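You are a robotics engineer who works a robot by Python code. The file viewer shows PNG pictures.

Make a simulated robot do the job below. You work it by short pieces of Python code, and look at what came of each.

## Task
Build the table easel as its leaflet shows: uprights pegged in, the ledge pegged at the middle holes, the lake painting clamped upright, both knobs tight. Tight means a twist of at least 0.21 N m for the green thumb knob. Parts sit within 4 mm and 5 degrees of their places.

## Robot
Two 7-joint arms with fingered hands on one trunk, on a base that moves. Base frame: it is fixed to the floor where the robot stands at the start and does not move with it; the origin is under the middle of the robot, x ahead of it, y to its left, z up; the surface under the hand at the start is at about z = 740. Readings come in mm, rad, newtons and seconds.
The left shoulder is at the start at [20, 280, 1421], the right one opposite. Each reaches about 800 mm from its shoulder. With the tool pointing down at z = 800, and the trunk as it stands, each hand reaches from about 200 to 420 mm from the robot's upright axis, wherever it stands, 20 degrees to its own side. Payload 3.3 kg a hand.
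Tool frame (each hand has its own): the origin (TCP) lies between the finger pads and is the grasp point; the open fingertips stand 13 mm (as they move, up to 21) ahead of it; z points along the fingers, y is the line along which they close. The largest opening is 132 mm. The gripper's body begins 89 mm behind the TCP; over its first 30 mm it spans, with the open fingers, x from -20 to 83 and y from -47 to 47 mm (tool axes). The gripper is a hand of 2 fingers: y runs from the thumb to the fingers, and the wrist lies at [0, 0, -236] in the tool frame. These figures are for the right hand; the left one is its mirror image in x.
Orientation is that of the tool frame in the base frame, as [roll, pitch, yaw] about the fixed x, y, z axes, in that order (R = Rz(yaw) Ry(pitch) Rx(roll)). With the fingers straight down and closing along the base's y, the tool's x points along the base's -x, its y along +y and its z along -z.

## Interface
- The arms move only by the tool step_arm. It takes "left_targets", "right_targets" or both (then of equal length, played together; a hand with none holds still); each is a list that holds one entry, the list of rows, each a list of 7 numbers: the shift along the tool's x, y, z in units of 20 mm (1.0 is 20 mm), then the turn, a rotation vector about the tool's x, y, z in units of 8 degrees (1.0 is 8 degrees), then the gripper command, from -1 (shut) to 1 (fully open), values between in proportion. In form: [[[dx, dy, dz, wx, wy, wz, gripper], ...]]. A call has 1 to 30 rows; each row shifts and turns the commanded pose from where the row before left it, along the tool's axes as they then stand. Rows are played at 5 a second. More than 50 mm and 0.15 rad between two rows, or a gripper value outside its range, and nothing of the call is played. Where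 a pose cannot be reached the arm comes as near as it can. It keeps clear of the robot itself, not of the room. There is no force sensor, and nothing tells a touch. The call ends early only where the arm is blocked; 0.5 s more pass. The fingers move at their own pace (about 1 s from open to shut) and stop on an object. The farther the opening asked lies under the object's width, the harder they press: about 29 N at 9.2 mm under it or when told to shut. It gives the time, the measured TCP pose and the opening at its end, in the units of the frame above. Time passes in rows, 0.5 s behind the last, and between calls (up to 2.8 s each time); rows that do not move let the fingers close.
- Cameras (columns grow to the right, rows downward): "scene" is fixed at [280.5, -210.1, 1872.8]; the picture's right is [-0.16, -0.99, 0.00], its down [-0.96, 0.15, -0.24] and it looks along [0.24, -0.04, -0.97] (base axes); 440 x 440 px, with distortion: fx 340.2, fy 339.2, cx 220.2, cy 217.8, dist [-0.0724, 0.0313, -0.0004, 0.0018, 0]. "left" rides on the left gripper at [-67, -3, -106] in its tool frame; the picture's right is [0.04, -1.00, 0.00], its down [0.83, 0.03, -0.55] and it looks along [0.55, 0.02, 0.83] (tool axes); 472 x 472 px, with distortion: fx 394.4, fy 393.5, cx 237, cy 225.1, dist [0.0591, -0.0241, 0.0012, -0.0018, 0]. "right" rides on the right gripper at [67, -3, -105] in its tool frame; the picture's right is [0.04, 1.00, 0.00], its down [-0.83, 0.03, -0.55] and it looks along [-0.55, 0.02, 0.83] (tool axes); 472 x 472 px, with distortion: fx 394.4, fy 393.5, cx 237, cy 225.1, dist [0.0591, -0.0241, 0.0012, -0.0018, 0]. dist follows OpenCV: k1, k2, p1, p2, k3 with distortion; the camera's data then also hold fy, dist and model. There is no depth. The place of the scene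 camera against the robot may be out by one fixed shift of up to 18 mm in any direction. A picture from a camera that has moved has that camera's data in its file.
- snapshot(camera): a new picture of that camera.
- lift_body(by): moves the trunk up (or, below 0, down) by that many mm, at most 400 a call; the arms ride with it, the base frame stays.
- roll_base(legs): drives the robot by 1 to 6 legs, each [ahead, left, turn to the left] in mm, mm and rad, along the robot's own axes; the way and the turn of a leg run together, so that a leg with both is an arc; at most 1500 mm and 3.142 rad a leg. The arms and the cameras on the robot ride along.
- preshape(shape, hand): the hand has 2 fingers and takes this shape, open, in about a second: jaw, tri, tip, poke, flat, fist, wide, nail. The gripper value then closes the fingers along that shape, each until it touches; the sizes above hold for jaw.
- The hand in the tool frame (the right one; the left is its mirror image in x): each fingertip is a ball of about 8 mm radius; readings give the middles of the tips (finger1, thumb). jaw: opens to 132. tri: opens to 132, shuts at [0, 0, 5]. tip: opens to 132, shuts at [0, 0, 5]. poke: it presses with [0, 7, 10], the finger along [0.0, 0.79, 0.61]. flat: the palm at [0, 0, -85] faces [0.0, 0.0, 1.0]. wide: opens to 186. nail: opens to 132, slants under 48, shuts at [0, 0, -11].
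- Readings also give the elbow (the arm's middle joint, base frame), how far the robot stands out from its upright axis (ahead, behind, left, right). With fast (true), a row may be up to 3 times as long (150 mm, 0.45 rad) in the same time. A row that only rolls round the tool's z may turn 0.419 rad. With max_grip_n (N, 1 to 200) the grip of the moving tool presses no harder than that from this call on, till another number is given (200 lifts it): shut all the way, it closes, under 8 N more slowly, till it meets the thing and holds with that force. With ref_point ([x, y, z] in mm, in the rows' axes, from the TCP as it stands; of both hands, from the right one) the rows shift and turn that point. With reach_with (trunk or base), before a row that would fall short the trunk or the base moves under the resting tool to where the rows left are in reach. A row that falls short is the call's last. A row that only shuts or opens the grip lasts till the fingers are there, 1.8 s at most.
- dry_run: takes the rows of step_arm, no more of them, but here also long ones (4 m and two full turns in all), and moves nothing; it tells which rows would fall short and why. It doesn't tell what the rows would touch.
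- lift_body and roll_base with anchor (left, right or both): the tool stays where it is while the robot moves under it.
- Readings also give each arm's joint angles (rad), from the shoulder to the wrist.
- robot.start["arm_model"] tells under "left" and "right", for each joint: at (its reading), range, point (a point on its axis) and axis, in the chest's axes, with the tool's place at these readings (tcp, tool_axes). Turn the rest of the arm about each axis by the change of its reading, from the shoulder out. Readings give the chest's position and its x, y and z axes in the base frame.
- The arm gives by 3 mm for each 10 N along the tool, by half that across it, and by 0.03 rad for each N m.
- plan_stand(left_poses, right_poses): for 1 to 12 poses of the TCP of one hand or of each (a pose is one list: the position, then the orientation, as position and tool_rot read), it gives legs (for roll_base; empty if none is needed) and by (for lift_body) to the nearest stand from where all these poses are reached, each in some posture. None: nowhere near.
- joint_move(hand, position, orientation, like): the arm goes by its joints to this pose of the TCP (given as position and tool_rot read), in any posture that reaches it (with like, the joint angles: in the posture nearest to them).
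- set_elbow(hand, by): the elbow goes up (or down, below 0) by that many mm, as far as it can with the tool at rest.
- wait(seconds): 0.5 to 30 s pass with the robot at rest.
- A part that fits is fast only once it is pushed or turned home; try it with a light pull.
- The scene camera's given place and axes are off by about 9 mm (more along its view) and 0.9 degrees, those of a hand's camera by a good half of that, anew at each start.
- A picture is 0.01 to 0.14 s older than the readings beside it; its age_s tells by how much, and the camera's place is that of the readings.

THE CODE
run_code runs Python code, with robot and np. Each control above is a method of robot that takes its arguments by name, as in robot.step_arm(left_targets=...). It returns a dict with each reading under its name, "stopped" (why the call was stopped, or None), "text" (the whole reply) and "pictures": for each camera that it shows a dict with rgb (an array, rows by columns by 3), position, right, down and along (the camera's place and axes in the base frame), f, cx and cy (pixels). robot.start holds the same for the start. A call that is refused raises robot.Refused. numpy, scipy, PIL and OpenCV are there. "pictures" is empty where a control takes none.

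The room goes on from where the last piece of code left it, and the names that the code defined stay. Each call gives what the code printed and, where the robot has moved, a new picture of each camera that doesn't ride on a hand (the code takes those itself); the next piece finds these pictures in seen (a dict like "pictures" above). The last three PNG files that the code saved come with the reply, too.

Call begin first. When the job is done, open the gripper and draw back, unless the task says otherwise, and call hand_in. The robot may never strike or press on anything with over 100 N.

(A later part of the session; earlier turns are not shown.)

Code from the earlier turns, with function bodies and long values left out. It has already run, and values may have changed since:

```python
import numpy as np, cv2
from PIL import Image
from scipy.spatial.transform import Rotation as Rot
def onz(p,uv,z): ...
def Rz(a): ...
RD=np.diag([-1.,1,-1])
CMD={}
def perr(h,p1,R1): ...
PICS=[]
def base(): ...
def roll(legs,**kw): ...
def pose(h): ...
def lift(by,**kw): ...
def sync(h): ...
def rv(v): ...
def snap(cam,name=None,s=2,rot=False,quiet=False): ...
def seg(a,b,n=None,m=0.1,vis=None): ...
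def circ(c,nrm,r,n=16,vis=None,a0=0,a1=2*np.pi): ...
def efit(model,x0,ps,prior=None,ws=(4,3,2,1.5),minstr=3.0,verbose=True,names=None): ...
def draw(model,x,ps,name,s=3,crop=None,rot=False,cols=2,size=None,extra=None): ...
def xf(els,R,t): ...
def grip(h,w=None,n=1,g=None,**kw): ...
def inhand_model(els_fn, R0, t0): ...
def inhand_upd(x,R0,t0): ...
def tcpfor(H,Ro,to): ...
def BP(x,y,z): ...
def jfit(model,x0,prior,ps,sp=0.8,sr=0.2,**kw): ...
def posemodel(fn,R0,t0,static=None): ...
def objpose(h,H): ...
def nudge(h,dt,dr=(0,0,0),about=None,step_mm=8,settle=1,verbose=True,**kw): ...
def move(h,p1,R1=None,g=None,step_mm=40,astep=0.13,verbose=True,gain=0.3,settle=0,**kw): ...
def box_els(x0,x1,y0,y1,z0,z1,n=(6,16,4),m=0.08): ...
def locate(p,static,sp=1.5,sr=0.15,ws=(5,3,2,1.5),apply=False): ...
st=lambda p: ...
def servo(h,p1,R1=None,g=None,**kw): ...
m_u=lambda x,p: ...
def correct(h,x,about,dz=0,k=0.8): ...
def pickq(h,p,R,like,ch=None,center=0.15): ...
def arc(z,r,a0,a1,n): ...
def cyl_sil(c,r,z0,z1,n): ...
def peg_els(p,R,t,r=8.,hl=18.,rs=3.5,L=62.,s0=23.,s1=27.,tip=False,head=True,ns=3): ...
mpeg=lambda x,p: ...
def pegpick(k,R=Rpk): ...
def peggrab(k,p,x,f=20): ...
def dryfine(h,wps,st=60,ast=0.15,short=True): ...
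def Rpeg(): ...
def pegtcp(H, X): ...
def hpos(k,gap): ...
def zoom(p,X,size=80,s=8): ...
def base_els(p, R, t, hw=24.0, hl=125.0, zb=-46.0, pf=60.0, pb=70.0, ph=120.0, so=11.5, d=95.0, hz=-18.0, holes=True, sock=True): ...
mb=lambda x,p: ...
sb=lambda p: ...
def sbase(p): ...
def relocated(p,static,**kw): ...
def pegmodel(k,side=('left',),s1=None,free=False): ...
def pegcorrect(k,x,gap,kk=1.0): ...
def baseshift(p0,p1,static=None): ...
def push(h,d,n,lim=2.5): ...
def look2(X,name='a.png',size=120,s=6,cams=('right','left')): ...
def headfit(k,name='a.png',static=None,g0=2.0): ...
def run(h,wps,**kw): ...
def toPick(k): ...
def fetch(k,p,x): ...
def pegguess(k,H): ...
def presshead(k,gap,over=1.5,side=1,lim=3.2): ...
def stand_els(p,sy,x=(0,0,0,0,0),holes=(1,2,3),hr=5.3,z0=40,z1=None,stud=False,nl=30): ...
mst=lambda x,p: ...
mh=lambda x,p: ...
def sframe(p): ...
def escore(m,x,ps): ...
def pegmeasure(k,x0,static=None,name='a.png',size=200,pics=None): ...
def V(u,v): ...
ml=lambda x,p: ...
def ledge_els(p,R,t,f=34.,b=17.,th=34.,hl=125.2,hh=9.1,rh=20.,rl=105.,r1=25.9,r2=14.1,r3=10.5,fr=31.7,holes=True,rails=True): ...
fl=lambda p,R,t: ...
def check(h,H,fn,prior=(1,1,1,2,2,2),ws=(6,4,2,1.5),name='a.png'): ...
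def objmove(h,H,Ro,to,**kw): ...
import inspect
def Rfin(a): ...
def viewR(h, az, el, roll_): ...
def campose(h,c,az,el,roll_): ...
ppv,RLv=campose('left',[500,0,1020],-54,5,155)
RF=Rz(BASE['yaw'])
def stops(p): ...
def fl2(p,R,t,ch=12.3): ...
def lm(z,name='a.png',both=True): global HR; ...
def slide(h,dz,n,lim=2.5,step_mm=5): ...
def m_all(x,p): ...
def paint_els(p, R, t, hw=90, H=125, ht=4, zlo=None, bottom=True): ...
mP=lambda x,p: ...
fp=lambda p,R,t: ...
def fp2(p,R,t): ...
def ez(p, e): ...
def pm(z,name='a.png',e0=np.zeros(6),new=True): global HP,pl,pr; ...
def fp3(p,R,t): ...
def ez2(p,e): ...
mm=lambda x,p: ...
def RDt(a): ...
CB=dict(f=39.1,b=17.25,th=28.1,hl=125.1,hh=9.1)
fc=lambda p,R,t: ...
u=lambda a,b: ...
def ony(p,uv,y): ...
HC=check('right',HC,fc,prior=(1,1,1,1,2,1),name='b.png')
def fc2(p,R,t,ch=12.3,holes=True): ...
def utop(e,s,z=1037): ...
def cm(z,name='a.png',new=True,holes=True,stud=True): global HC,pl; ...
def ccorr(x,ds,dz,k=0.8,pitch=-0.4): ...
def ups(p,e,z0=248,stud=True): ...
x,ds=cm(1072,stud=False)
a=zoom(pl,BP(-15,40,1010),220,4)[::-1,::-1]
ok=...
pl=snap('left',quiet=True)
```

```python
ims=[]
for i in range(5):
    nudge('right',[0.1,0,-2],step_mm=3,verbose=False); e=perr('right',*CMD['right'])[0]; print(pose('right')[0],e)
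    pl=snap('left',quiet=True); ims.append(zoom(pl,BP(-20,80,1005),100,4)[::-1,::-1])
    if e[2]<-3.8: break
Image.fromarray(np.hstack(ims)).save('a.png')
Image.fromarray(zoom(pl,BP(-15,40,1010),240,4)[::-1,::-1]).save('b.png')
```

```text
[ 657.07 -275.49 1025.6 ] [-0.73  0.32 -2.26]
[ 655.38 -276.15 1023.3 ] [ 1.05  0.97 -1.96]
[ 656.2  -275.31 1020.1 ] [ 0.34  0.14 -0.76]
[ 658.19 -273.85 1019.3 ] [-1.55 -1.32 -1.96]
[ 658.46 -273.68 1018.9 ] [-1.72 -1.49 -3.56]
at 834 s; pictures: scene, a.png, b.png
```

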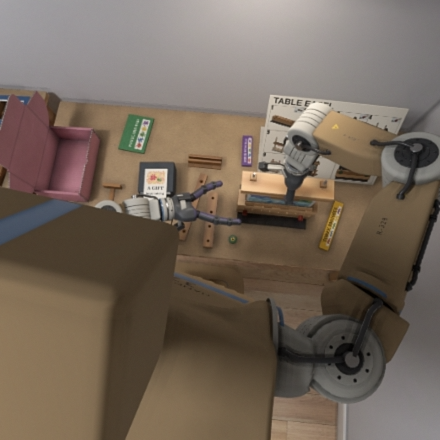

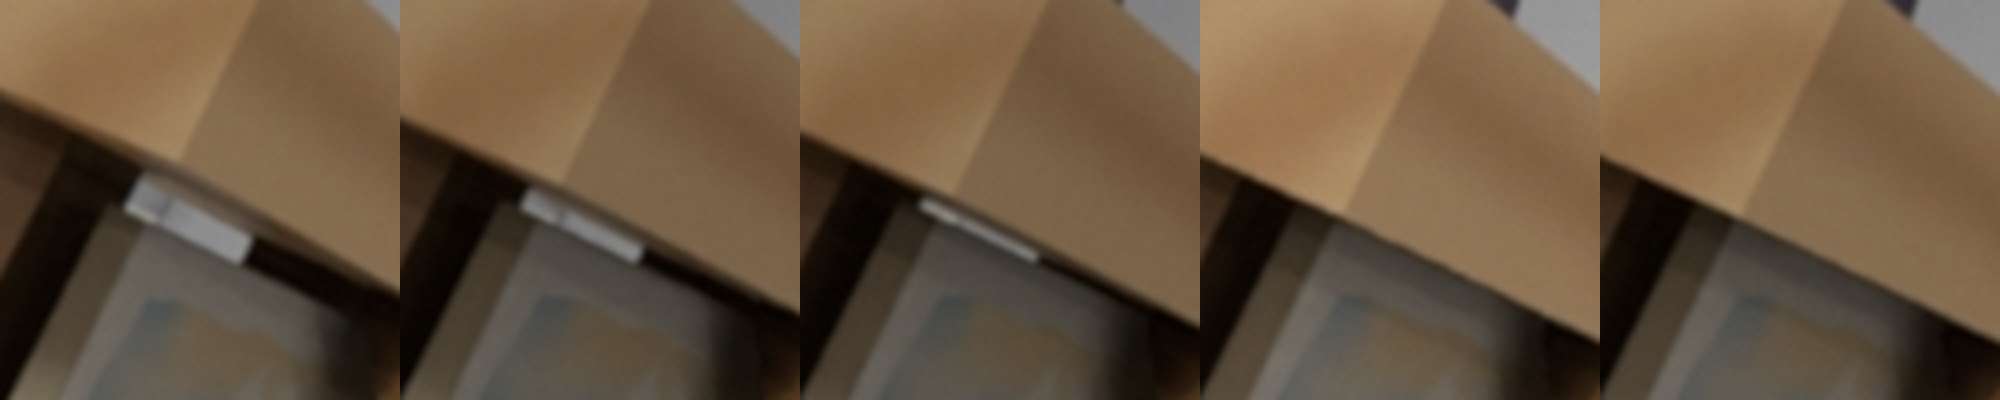

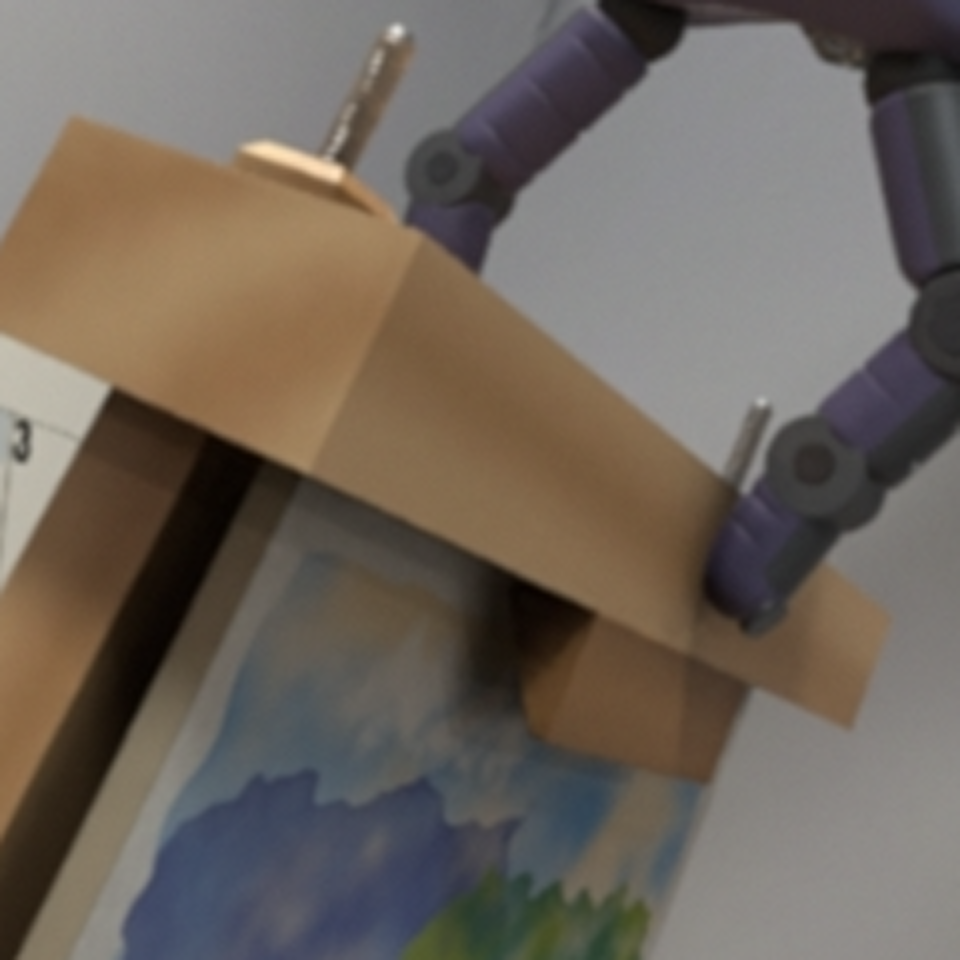

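```python
nudge('right',[0,0,2],verbose=False)
grip('right',60,n=2); grip('right',76,n=2)
p0,R0=CMD['right']
move('right',p0+[0,0,70],step_mm=15)
pl=snap('left','a.png',rot=True); pr=snap('right','b.png')
```

```text
right gap 59.1 [[1.0, 38.1, 5.1], [0.0, -37.7, 4.1]] pos [ 654.52 -275.24 1018.7 ]
right gap 74.3 [[-0.2, 46.1, 5.5], [0.4, -46.0, 4.1]] pos [ 654.52 -275.24 1018.7 ]
right at [ 657.62 -274.42 1090.2 ] err [-0.88 -0.75 -2.86] [ 0.14 -0.06 -0.24] gap 74.2 elb [ 534. -403. 1476.] t 838.2
pic 241 left [532.41  -8.81 998.  ]
pic 242 right [ 656.81 -206.84 1196.88]
at 838 s; pictures: scene, a.png, b.png
```

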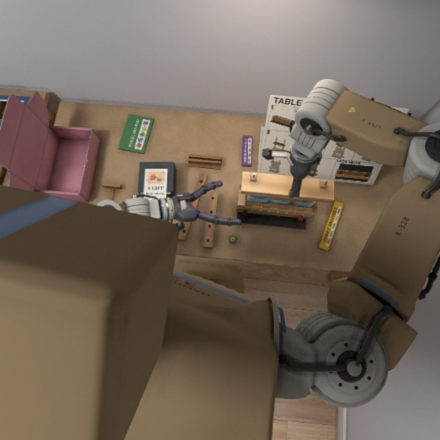

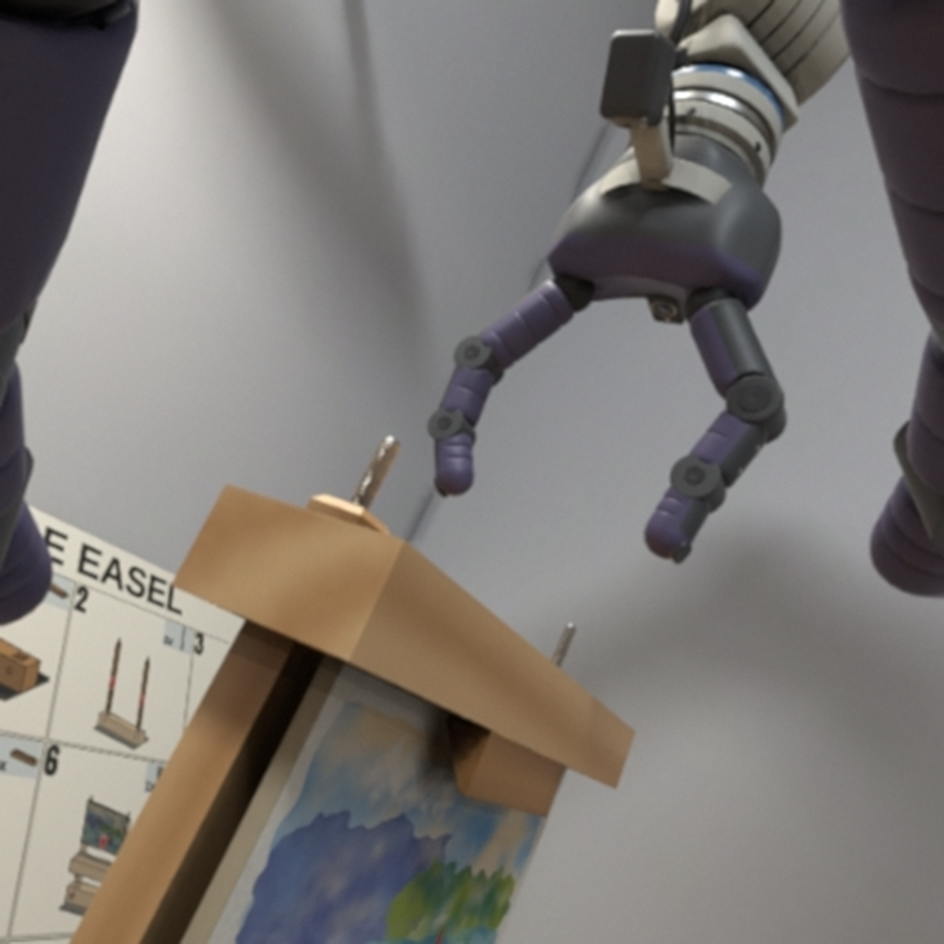

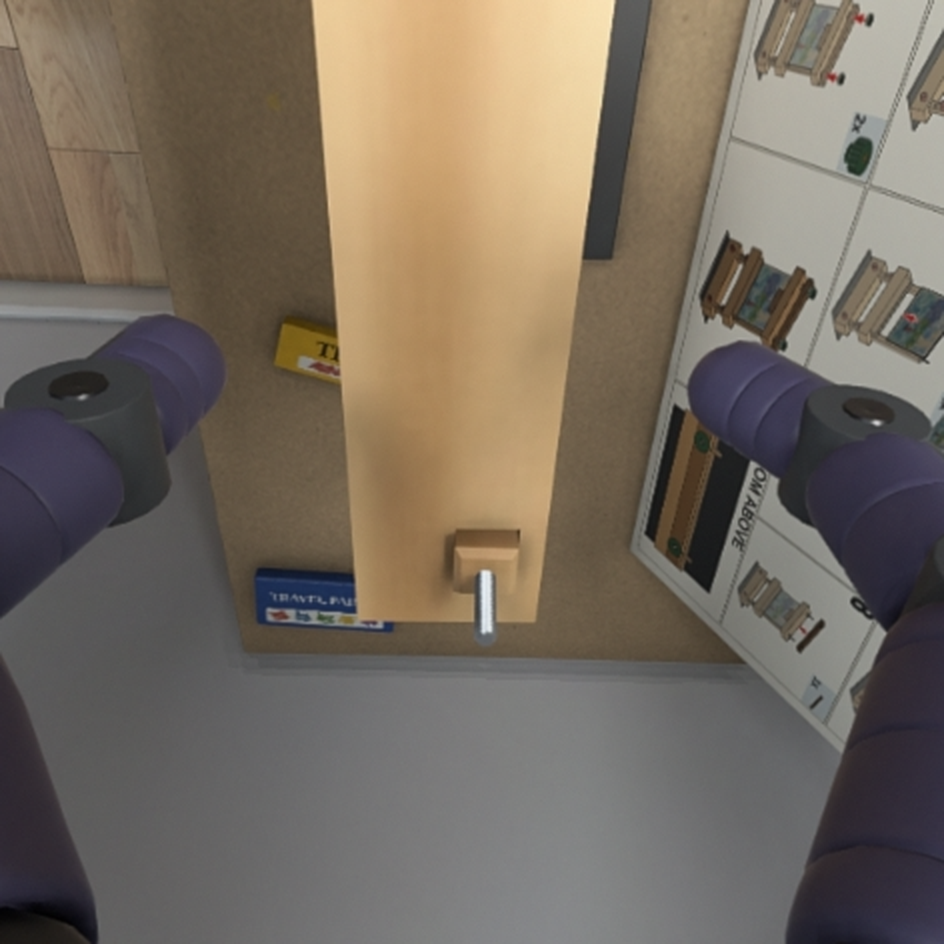

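```python
run('left',[([570,20,1060],RLv),([560,200,1150],RLv)])
run('right',[([570,-260,1090],CMD['right'][1]),([555,-200,1050],Rz(-12)@RD)])
grip('right',40,n=1)
b,hd=base()
d=Rz(-hd)[:2,:2]@(np.array([255,150])-b)
roll([[float(d[0]),float(d[1]),0.0]]); sync('left'); sync('right')
RS0=Rz(-11.76)@RD
run('right',[([630,8,1030],RS0)])
lift(-150); sync('left'); sync('right')
print(pose('left')[0],pose('right')[0])
print(dryfine('right',[([640,6,850],RS0),([650,4,753],RS0)],st=30))
run('right',[([625,9,860],RS0)],settle=1)
pr=snap('right','a.png',rot=True)
```

```text
left at [ 561.01  202.01 1150.1 ] err [-1.01 -2.01 -0.1 ] [ 0.12 -0.06 -0.06] gap 132.1 elb [ 294.  563. 1345.] t 841.4
[-0.086, 1.196, -0.443, 2.161, -0.485, 0.192, -0.297]
right at [ 554.93 -198.95 1050.  ] err [ 0.07 -1.05  0.  ] [ 0.23  0.07 -0.01] gap 74.2 elb [ 544. -376. 1451.] t 845.8
[1.614, 0.469, -2.105, 2.056, -1.093, -0.201, 1.738]
right gap 38.3 [[0.2, 27.0, 5.3], [-0.4, -27.6, 5.1]] pos [ 555.2  -199.18 1050.2 ]
base T (array([253.98, 156.78]), np.float64(-0.3260857914537336)) stands out [375.0, 301.0, 626.0, 457.0]
right at [ 630.94    8.97 1027.6 ] err [-0.94 -0.97  2.4 ] [ 0.22 -0.22  0.17] gap 39.2 elb [ 565. -157. 1433.] t 850.0
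[1.524, 0.183, -2.077, 1.524, -1.058, -0.023, 1.55]
chest [ 260.71  157.94 1312.9 ] L [ 561.07  343.11 1000.6 ] R [630.03   6.14 881.9 ]
[ 561.07  343.11 1000.6 ] [630.03   6.14 881.9 ]
[2, 6] every row is in reach
right at [624.93  10.17 860.1 ] err [ 0.07 -1.17 -0.1 ] [-0.27 -0.    0.06] gap 39.2 elb [ 548. -172. 1215.] t 853.0
[1.25, 0.251, -1.676, 1.426, -1.332, -0.284, 1.36]
pic 243 right [563.47  22.04 969.77]
at 853 s; pictures: scene, a.png
```

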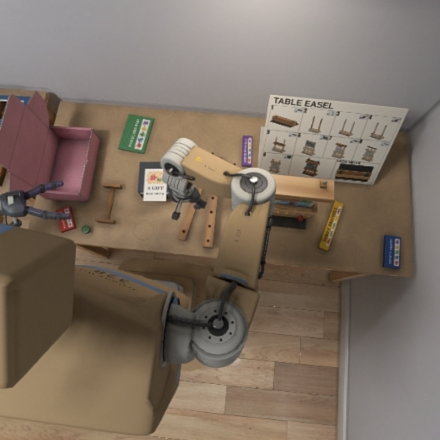

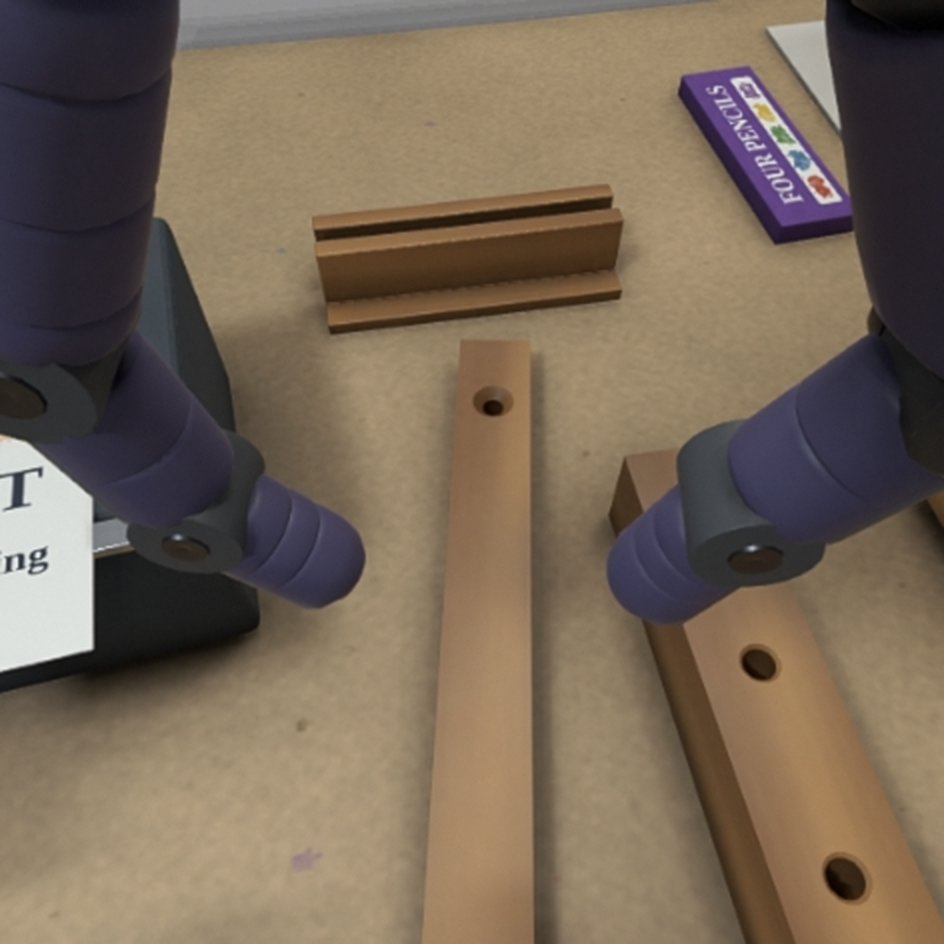

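```python
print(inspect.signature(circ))
def strip_els(p,R,t,hw=13,hl=125,th=12,cr=7.,hs=95.1):
    E=box_els(-hw,hw,-hl,hl,-th,0,n=(4,24,2))
    c=R.T@(p['position']-t)
    for s in(-1,1):
        a=np.linspace(0,2*np.pi,12,endpoint=False)
        z=0 if c[2]>0 else -th
        E.append((np.c_[cr*np.cos(a),s*hs+cr*np.sin(a),z+0*a],np.c_[-np.sin(a),np.cos(a),0*a],None))
    return xf(E,R,t)
ms=lambda x,p: strip_els(p,Rz(x[3]),np.array([x[0],x[1],740.2+x[2]]),x[4],x[5],x[2],x[6])
ps_=[PICS[243],PICS[203],PICS[204],PICS[180]]
x,m,xa=jfit(ms,[649.9,4.2,12,78.24,12.5,125,7],[3,3,2,1,2,4,1.5],ps_,sp=1.5,ws=(6,4,3,2,1.5))
draw(m,xa,ps_,'a.png',s=2,rot=True)
xS=x
print('box corner',onz(pr,u(258,628),740.2),'card',onz(pr,u(94,650),813),'holder',onz(pr,u(612,522),740.2),onz(pr,u(740,940),740.2))
```

```text
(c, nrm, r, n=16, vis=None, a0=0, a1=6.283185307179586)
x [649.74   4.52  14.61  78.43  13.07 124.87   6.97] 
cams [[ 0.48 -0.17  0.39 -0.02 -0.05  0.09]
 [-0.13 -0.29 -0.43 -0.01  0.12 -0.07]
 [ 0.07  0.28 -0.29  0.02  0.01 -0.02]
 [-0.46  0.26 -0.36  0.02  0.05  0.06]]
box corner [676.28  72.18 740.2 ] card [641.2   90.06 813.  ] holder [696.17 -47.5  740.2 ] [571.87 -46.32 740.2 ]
at 853 s; pictures: a.png
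```

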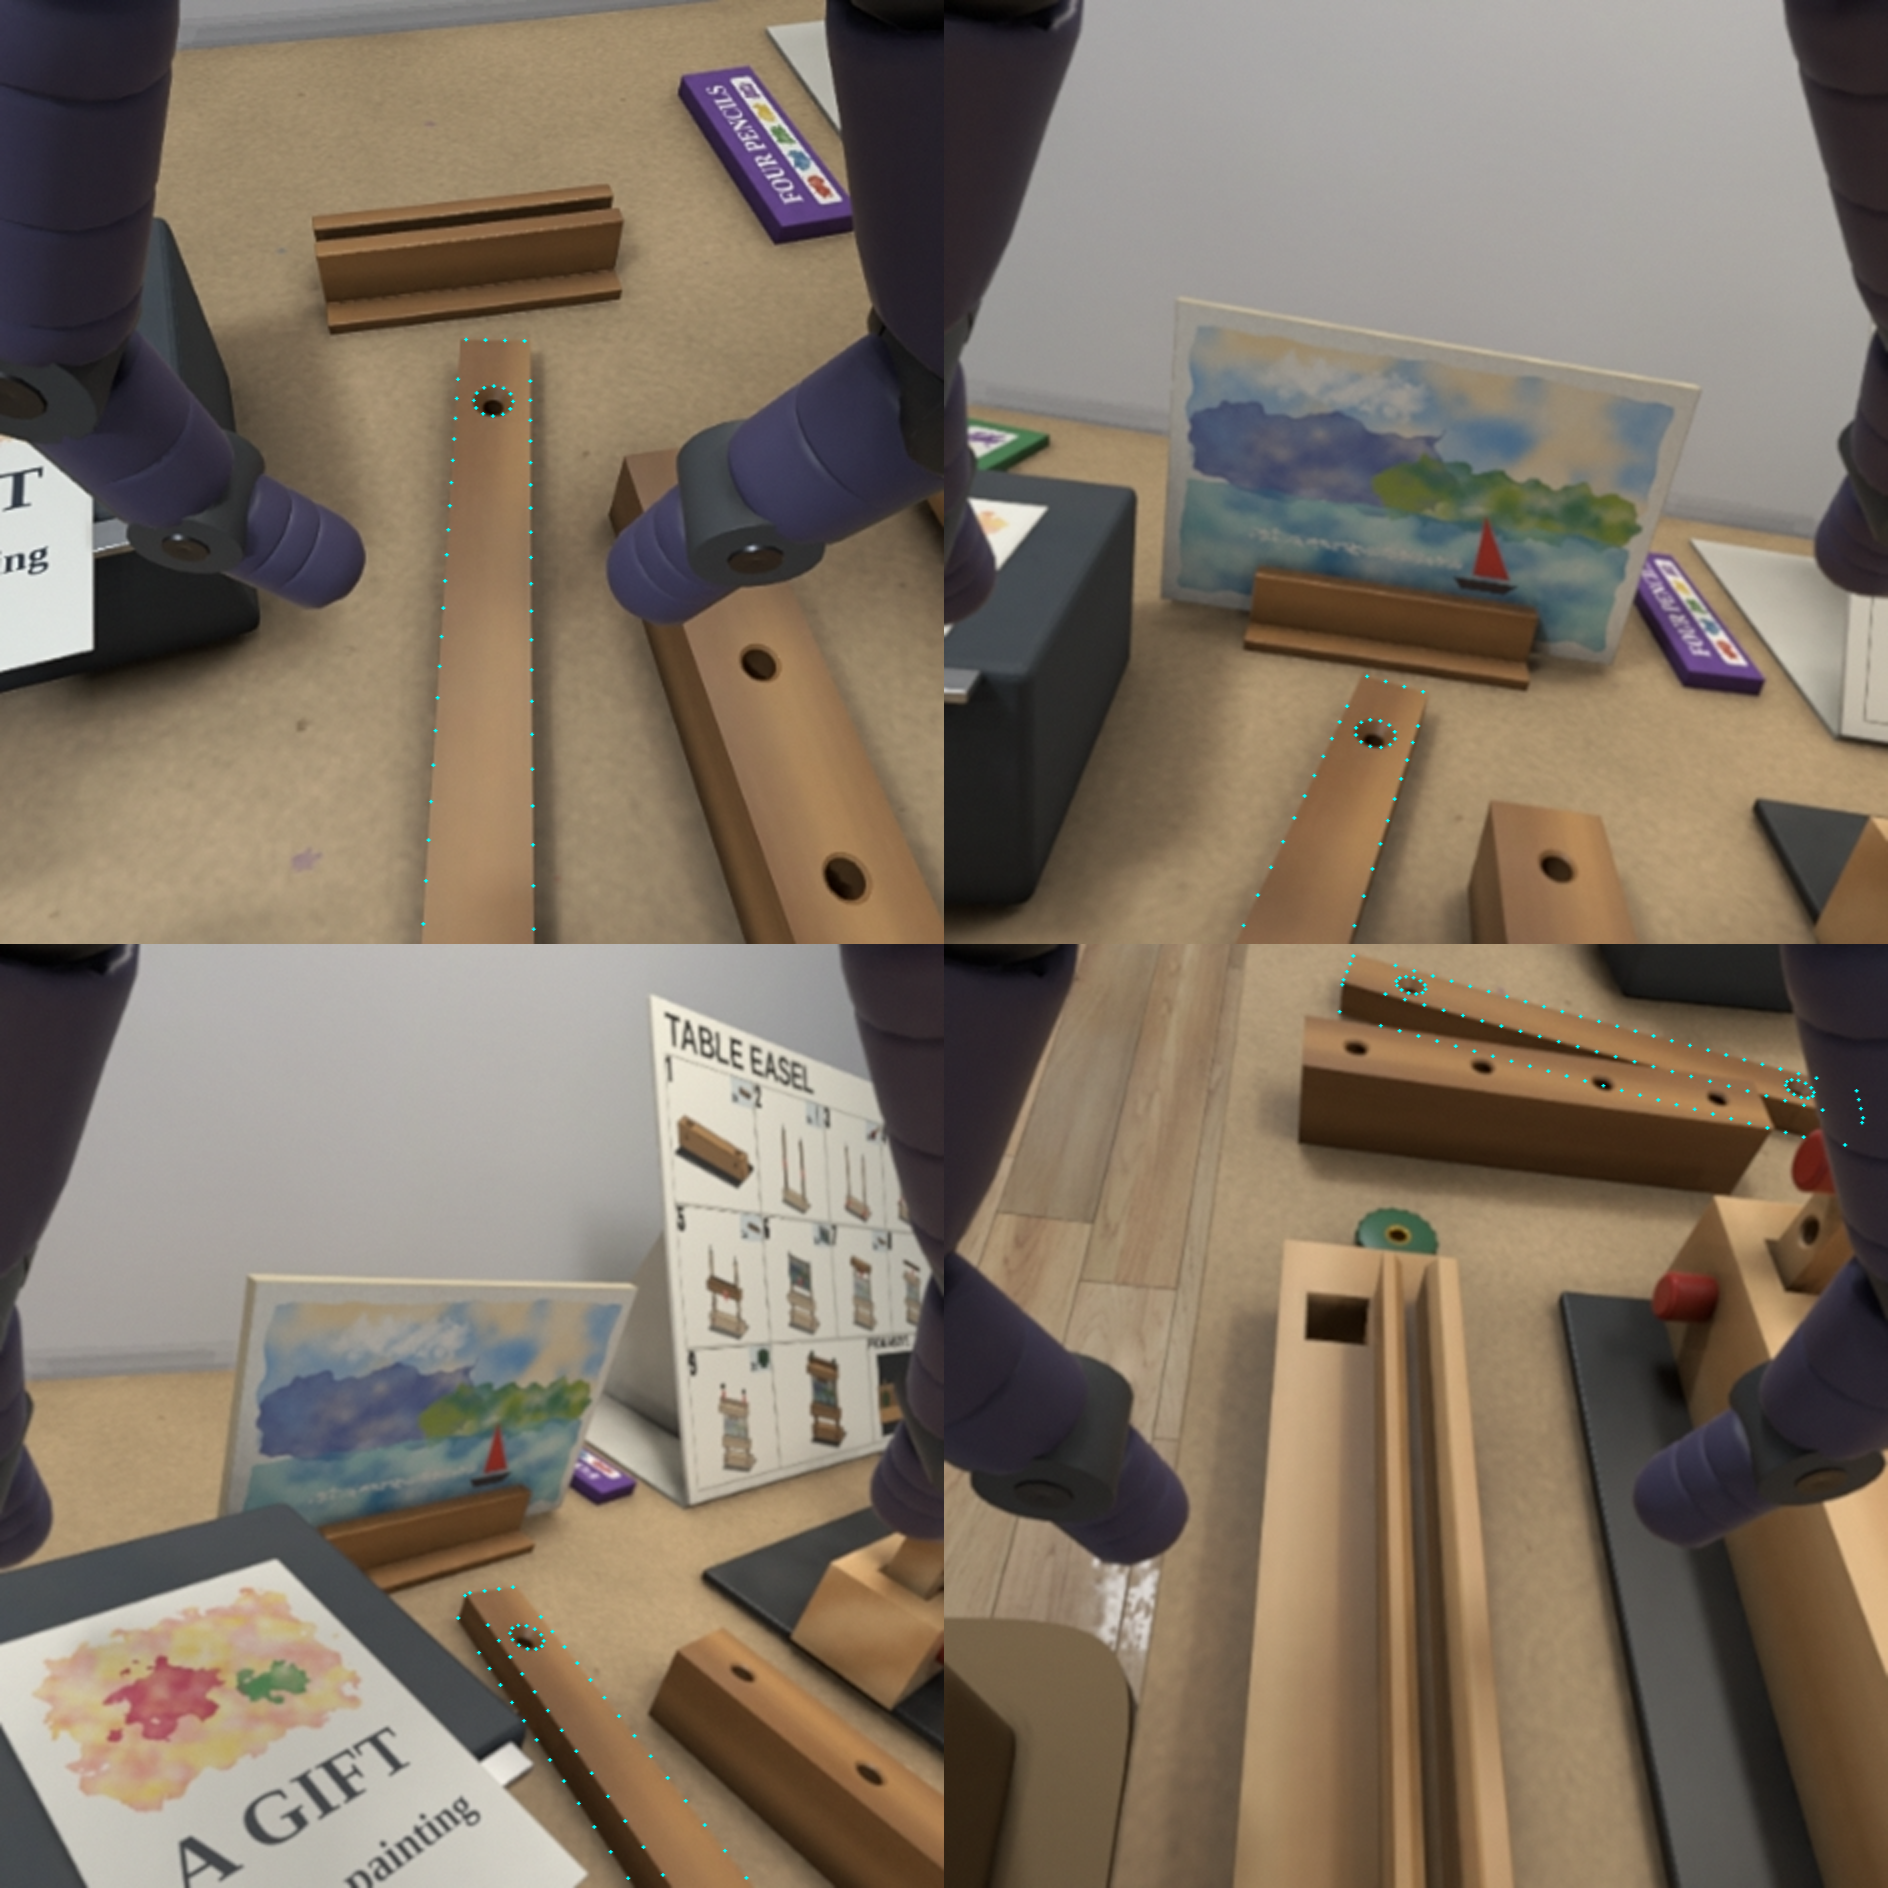

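```python
SD=dict(hw=13.05,hl=124.9,th=14.3,cr=7.0)
fs=lambda p,R,t: strip_els(p,R,t,**SD)
tS=np.array([xS[0],xS[1],740.2+14.3]); RS=Rz(xS[3])
Rs_=Rz(xS[3]-90)@RDt(6)
grip('right',36,n=1)
pg=np.r_[tS[:2],749.6]-5*Rs_[:,2]
run('right',[(pg+[0,0,50],Rs_)],step_mm=20,settle=1)
move('right',pg+[0,0,18],Rs_,step_mm=12,settle=1)
pr=snap('right',quiet=True)
m=posemodel(fs,RS,tS); x=efit(m,np.zeros(6),[pr],prior=[2,2,1,.2,.2,1],ws=(6,3,2,1.5))
t,R=pr['tcp']; dd=pg+x[:3]-t; print('tcp to target',dd)
draw(m,x,[pr],'a.png',s=2,cols=1,rot=True)
```

```text
right gap 34.0 [[-0.2, 24.8, 4.6], [0.1, -25.7, 5.0]] pos [624.84  10.15 859.9 ]
right at [648.38   5.61 803.8 ] err [ 0.85 -0.99  0.77] [-0.01 -0.22  0.08] gap 34.8 elb [ 542. -157. 1196.] t 854.9
[1.171, 0.202, -1.796, 1.258, -1.117, -0.382, 1.227]
right at [648.87   4.91 773.1 ] err [ 0.36 -0.29 -0.53] [-0.06 -0.15  0.01] gap 34.8 elb [ 533. -144. 1176.] t 855.9
fit n 52 med px 0.11 
 x [-0.77  0.36  1.9  -0.05 -0.2   0.07] 
 sd [0.43 0.09 0.22 0.19 0.14 0.03]
tcp to target [ -0.41   0.06 -16.62]
at 856 s; pictures: scene, a.png
```

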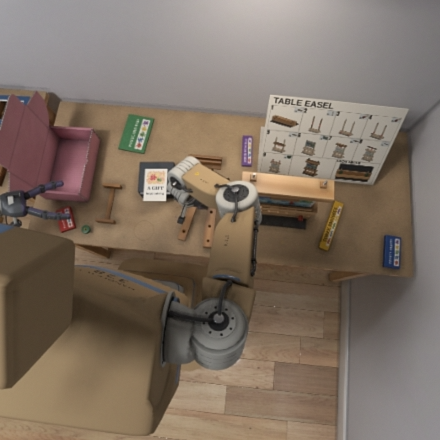

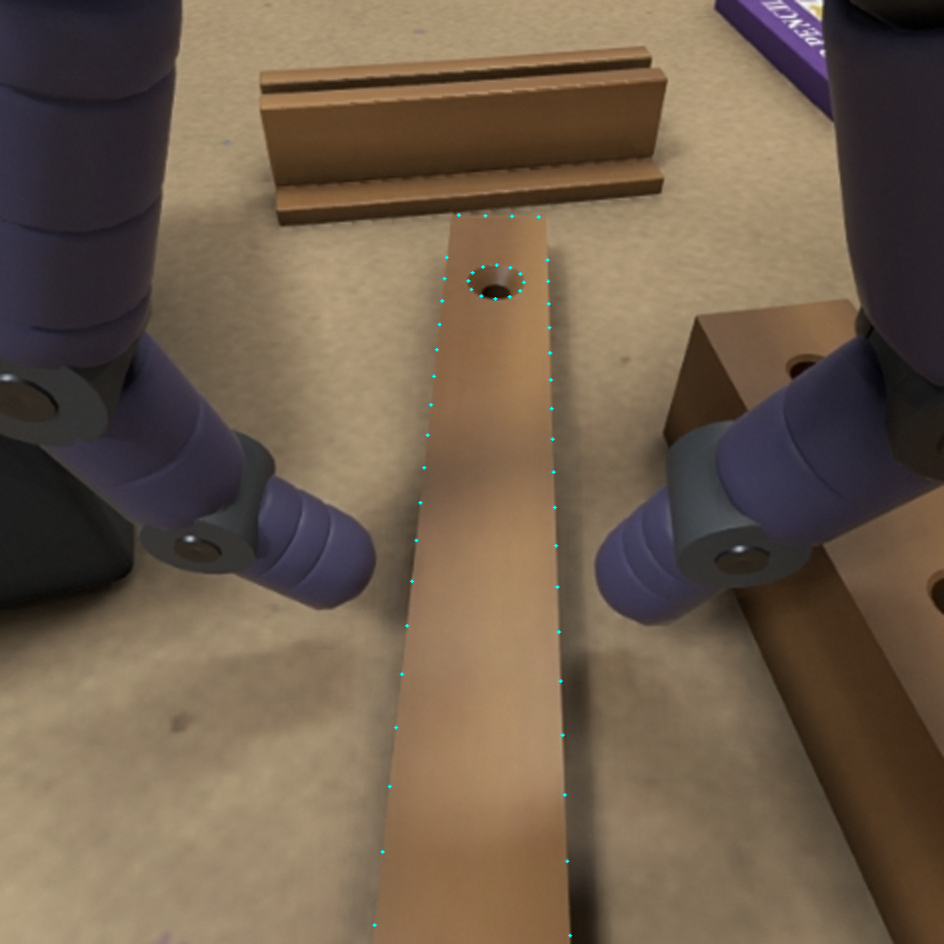

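```python
tS2=tS+x[:3]; RS2=Rz(x[5])@RS
nudge('right',[-0.3,0,-14],step_mm=6)
push('right',[0,0,-1.6],2,lim=1.5)
grip('right',g=-1,n=3,max_grip_n=22)
t,R=pose('right'); HS=(R.T@RS2,R.T@(tS2-t))
HS=check('right',HS,fs,prior=(1.5,1.5,1.5,1,1,1),name='b.png')
for i in range(2): nudge('right',[0,0,25],step_mm=7,settle=0)
HS=check('right',HS,fs,prior=(1,1,1,2,2,1))
print(HS,objpose('right',HS))
```

```text
right at [648.34   4.98 757.4 ] err [ 0.48 -0.27  1.33] [ 0.04 -0.    0.02] gap 34.8 elb [ 528. -138. 1167.] t 856.9
pos [649.45   5.48 756.1 ] lag [-0.63 -0.77  1.03] gap 34.8
pos [649.26   5.02 754.7 ] lag [-0.44 -0.31  0.83] gap 34.8
right gap 21.1 [[-0.6, 18.7, 5.1], [-1.1, -17.3, 4.7]] pos [649.41   4.85 754.3 ]
fit n 48 med px 0.12 
 x [ 0.27  1.49  0.54  0.76 -0.33  0.06] 
 sd [0.41 0.05 0.21 0.53 0.13 0.06]
right at [648.24   5.37 779.8 ] err [ 0.59 -0.66  0.73] [ 0.04 -0.    0.02] gap 21.1 elb [ 533. -150. 1179.] t 860.8
right at [648.29   4.76 804.8 ] err [ 0.53 -0.05  0.73] [ 0.04 -0.    0.02] gap 21.1 elb [ 542. -156. 1195.] t 862.0
fit n 43 med px 0.09 
 x [-0.29 -0.    0.2   0.46  0.   -0.03] 
 sd [0.41 0.05 0.22 0.58 0.12 0.06]
(array([[ 0.  ,  1.  , -0.1 ],
       [ 1.  ,  0.  ,  0.02],
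       [ 0.02, -0.1 , -0.99]]), array([ 0.22,  1.55, -1.38])) (array([[ 0.2 , -0.98, -0.  ],
       [ 0.98,  0.2 ,  0.02],
       [-0.02, -0.01,  1.  ]]), array([648.25,   6.35, 806.15]))
at 862 s; pictures: scene, b.png, a.png
```

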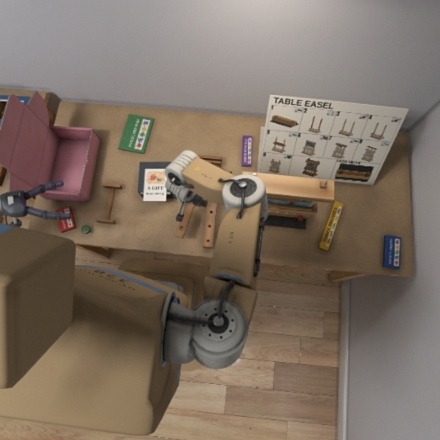

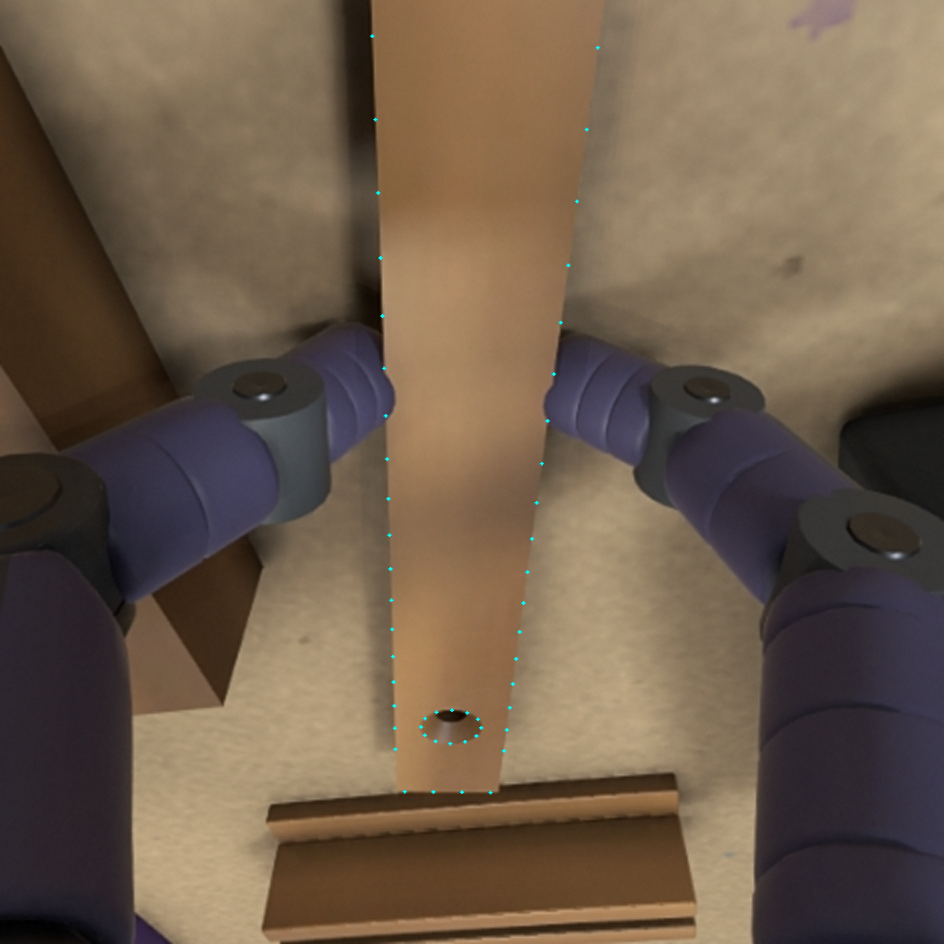

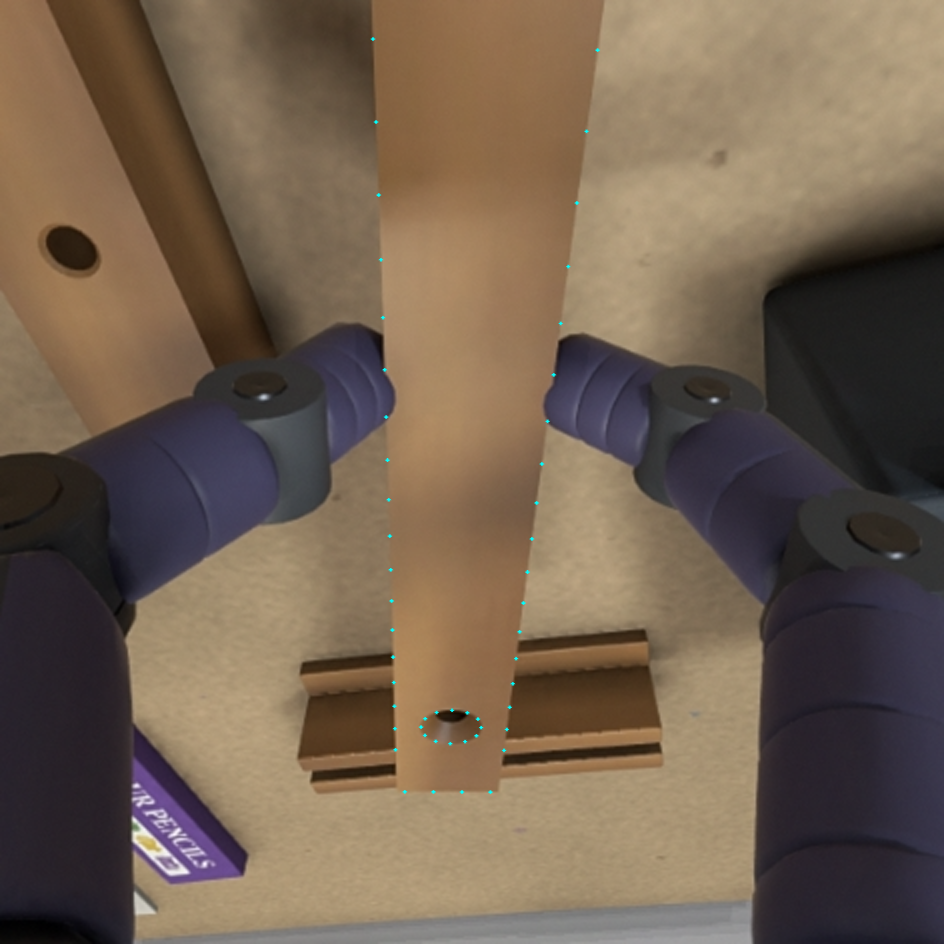

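```python
lift(148); sync('left'); sync('right')
run('right',[tcpfor(HS,Rz(78),[630,-40,1105])],step_mm=25)
b,hd=base()
d=Rz(-hd)[:2,:2]@(np.array([256,25])-b)
roll([[float(d[0]),float(d[1]),float(np.radians(-hd))]]); sync('left'); sync('right')
print(objpose('right',HS))
wp=[tcpfor(HS,Rz(40),[650,-240,1108]),tcpfor(HS,RF,BP(-2,0,1105))]
print(dryfine('right',wp,st=40))
run('right',wp,step_mm=25,astep=0.09,settle=1)
ppv2,RLv2=campose('left',[535,-15,1000],-58,15,155)
run('left',[(ppv2+[-30,100,30],RLv2),(ppv2,RLv2)],settle=1)
pl=snap('left','a.png',rot=True)
HS=check('right',HS,fs,prior=(1,1,1,2,2,1),name='b.png')
```

```text
chest [ 259.53  156.9  1459.9 ] L [ 560.92  343.69 1147.1 ] R [649.21   4.8  952.  ]
right at [ 629.84  -43.24 1103.7 ] err [ 0.19  1.68 -0.08] [-0.15  0.13 -0.3 ] gap 21.0 elb [ 544. -236. 1432.] t 866.3
[1.473, 0.487, -1.641, 1.859, -1.457, -0.218, 1.569]
base T (array([255.53,  24.07]), np.float64(0.017688885624760786)) stands out [406.0, 301.0, 622.0, 449.0]
(array([[ 0.2 , -0.98, -0.  ],
       [ 0.98,  0.2 , -0.  ],
       [ 0.  ,  0.  ,  1.  ]]), array([ 632.4 , -173.71, 1104.69]))
[5, 10] every row is in reach
right at [ 667.84 -272.03 1104.  ] err [-0.55 -0.76 -0.38] [-0.13  0.17 -0.04] gap 20.7 elb [ 539. -389. 1484.] t 872.3
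[1.703, 0.557, -2.03, 1.655, -1.248, 0.012, 2.655]
left at [ 600.34 -121.06 1031.7 ] err [-2.25  1.98 -1.36] [-0.2  -0.02 -0.05] gap 132.1 elb [ 375.  302. 1189.] t 875.5
[0.286, 0.065, -0.949, 1.23, -0.387, 0.03, -0.929]
pic 247 left [ 540.56  -14.99 1006.91]
fit n 47 med px 0.13 
 x [-0.19 -0.12 -0.06 -0.35  0.03  0.03] 
 sd [0.4  0.05 0.21 0.6  0.12 0.06]
at 875 s; pictures: scene, a.png, b.png
```

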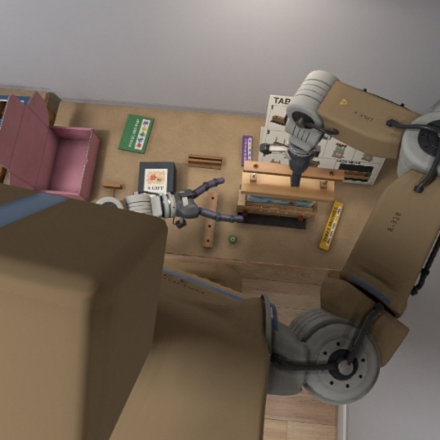

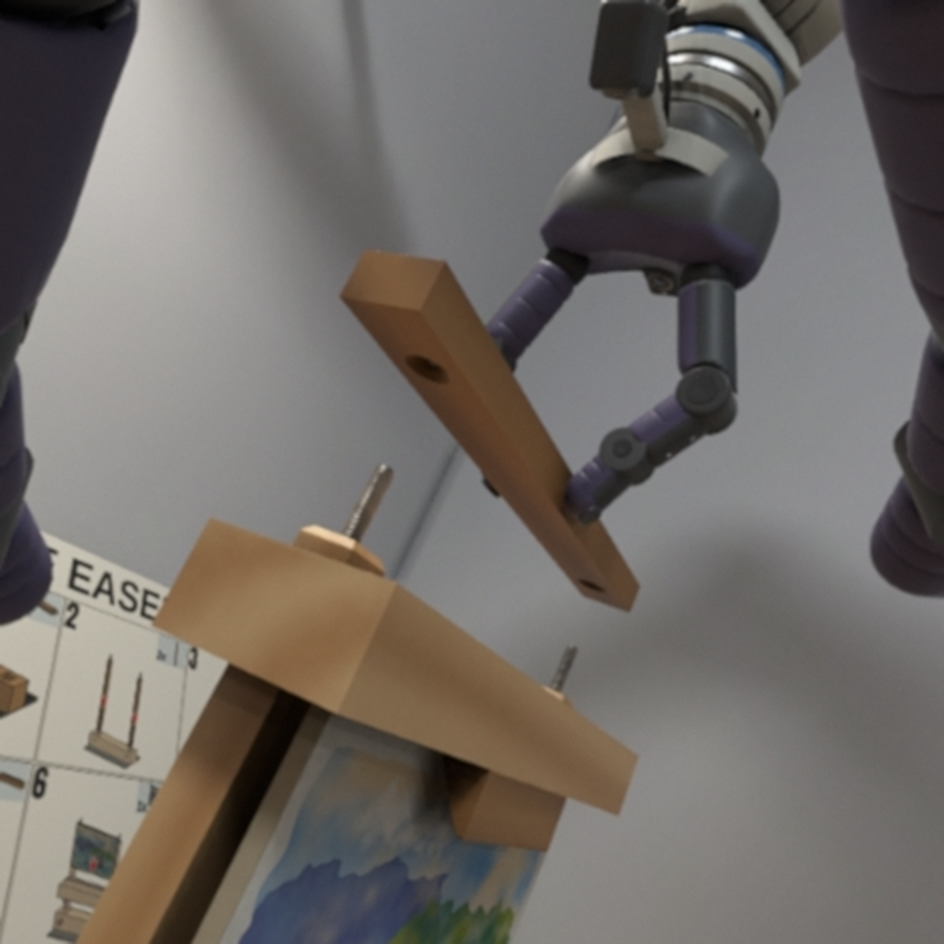

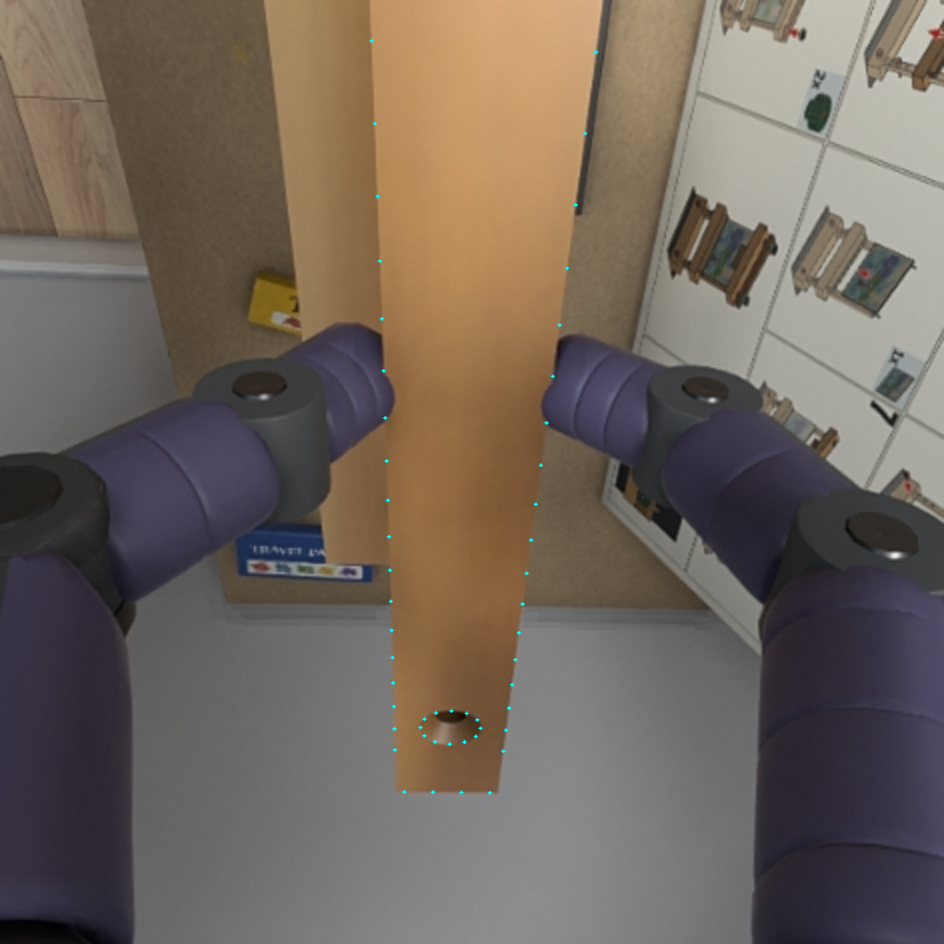

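```python
def head_els(p,R,t,ztop=33,zlo=14,studs=(1,-1)):
    f,b,th,hl=CB['f'],CB['b'],CB['th'],CB['hl']
    E=xf([seg([-f,hl,0],[b,hl,0],8),seg([-f,hl,-th],[b,hl,-th],8),seg([-f,hl,-th],[-f,hl,0],4),seg([b,hl,-th],[b,hl,0],4),seg([-f,-hl,-th],[-f,-hl,0],5),
       seg([-f,hl,0],[-f,-hl,0],20),seg([-f,hl,-th],[-f,-hl,-th],20)],R,t)
    for s in studs:
        a=t+R@[0,s*95.2,zlo]; b_=t+R@[0,s*95.2,ztop-2]; v=a-p['position']; n=np.cross(v,R[:,2]); n/=np.linalg.norm(n)
        for k in(-1,1): E.append(seg(a+k*2.9*n,b_+k*2.9*n,8))
    return E
def fs2(p,R,t):
    hw,hl,th=SD['hw'],SD['hl'],SD['th']
    E=[seg([-hw,hl,0],[hw,hl,0],5),seg([-hw,hl,-th],[hw,hl,-th],5),seg([-hw,hl,-th],[-hw,hl,0],3),seg([hw,hl,-th],[hw,hl,0],3),seg([-hw,-hl,-th],[-hw,-hl,0],3),
       seg([-hw,hl,0],[-hw,20,0],12),seg([-hw,-hl,0],[-hw,-60,0],6),seg([-hw,hl,-th],[-hw,20,-th],12),seg([-hw,-hl,-th],[-hw,-60,-th],6),seg([hw,hl,-th],[hw,-hl,-th],20),seg([-hw,-hl,-th],[hw,-hl,-th],4)]
    return xf(E,R,t)
HH=np.array([-2,-1,0,0,-0.5,0.])
def sm(z,name='a.png',new=True,studs=(1,-1)):
    global HS,pl,HH
    if new:
        pl=snap('left',quiet=True); pr=snap('right',quiet=True)
        m0=inhand_model(fs,*HS); x0=efit(m0,np.zeros(6),[pr],prior=(1,1,1,1,2,1),ws=(6,4,2,1.5),verbose=False); HS=inhand_upd(x0,*HS)
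    tt=BP(0,0,z); th_=BP(0,0,1027); Ro,to=objpose('right',HS); x0=np.r_[to-tt,np.degrees(Rot.from_matrix(Ro@RF.T).as_rotvec())]; print('from grip',x0)
    mm=lambda x,p: fs2(p,rv(np.radians(x[3:6]))@RF,tt+x[:3])+head_els(p,rv(np.radians(x[9:12]))@RF,th_+x[6:9],studs=studs)
    x,m,xa=jfit(mm,np.r_[x0,HH],[1.5,1.5,1.5,.5,1,.4,1.5,1.5,1,.2,.7,.3],[pl],sp=1.5,sr=.2,ws=(6,4,3,2,1.5))
    draw(m,xa,[pl],name,s=3,cols=1,rot=True,crop=BP(0,30,1050),size=320)
    Rr=rv(np.radians(x[3:6]))@RF; Rh=rv(np.radians(x[9:12]))@RF; ds=[]
    for s in (1,-1):
        d=tt+x[:3]+Rr@[0,s*95.1,-SD['th']]-(th_+x[6:9]+Rh@[0,s*95.2,33]); ds.append(d); print('hole',s,'minus stud tip',d)
    return x,ds
x,ds=sm(1105,new=False)
```

```text
from grip [-1.51 -0.23  0.57  0.11 -0.75  0.07]
x [-1.75  0.4  -0.63  0.07 -1.36  0.46 -1.87 -2.77  0.04 -0.02  0.32  0.03] 
cams [[-0.1  -1.14 -1.11  0.05  0.08  0.06]]
hole 1 minus stud tip [-0.45  3.07 30.17]
hole -1 minus stud tip [ 1.    3.28 29.9 ]
at 875 s; pictures: a.png
```

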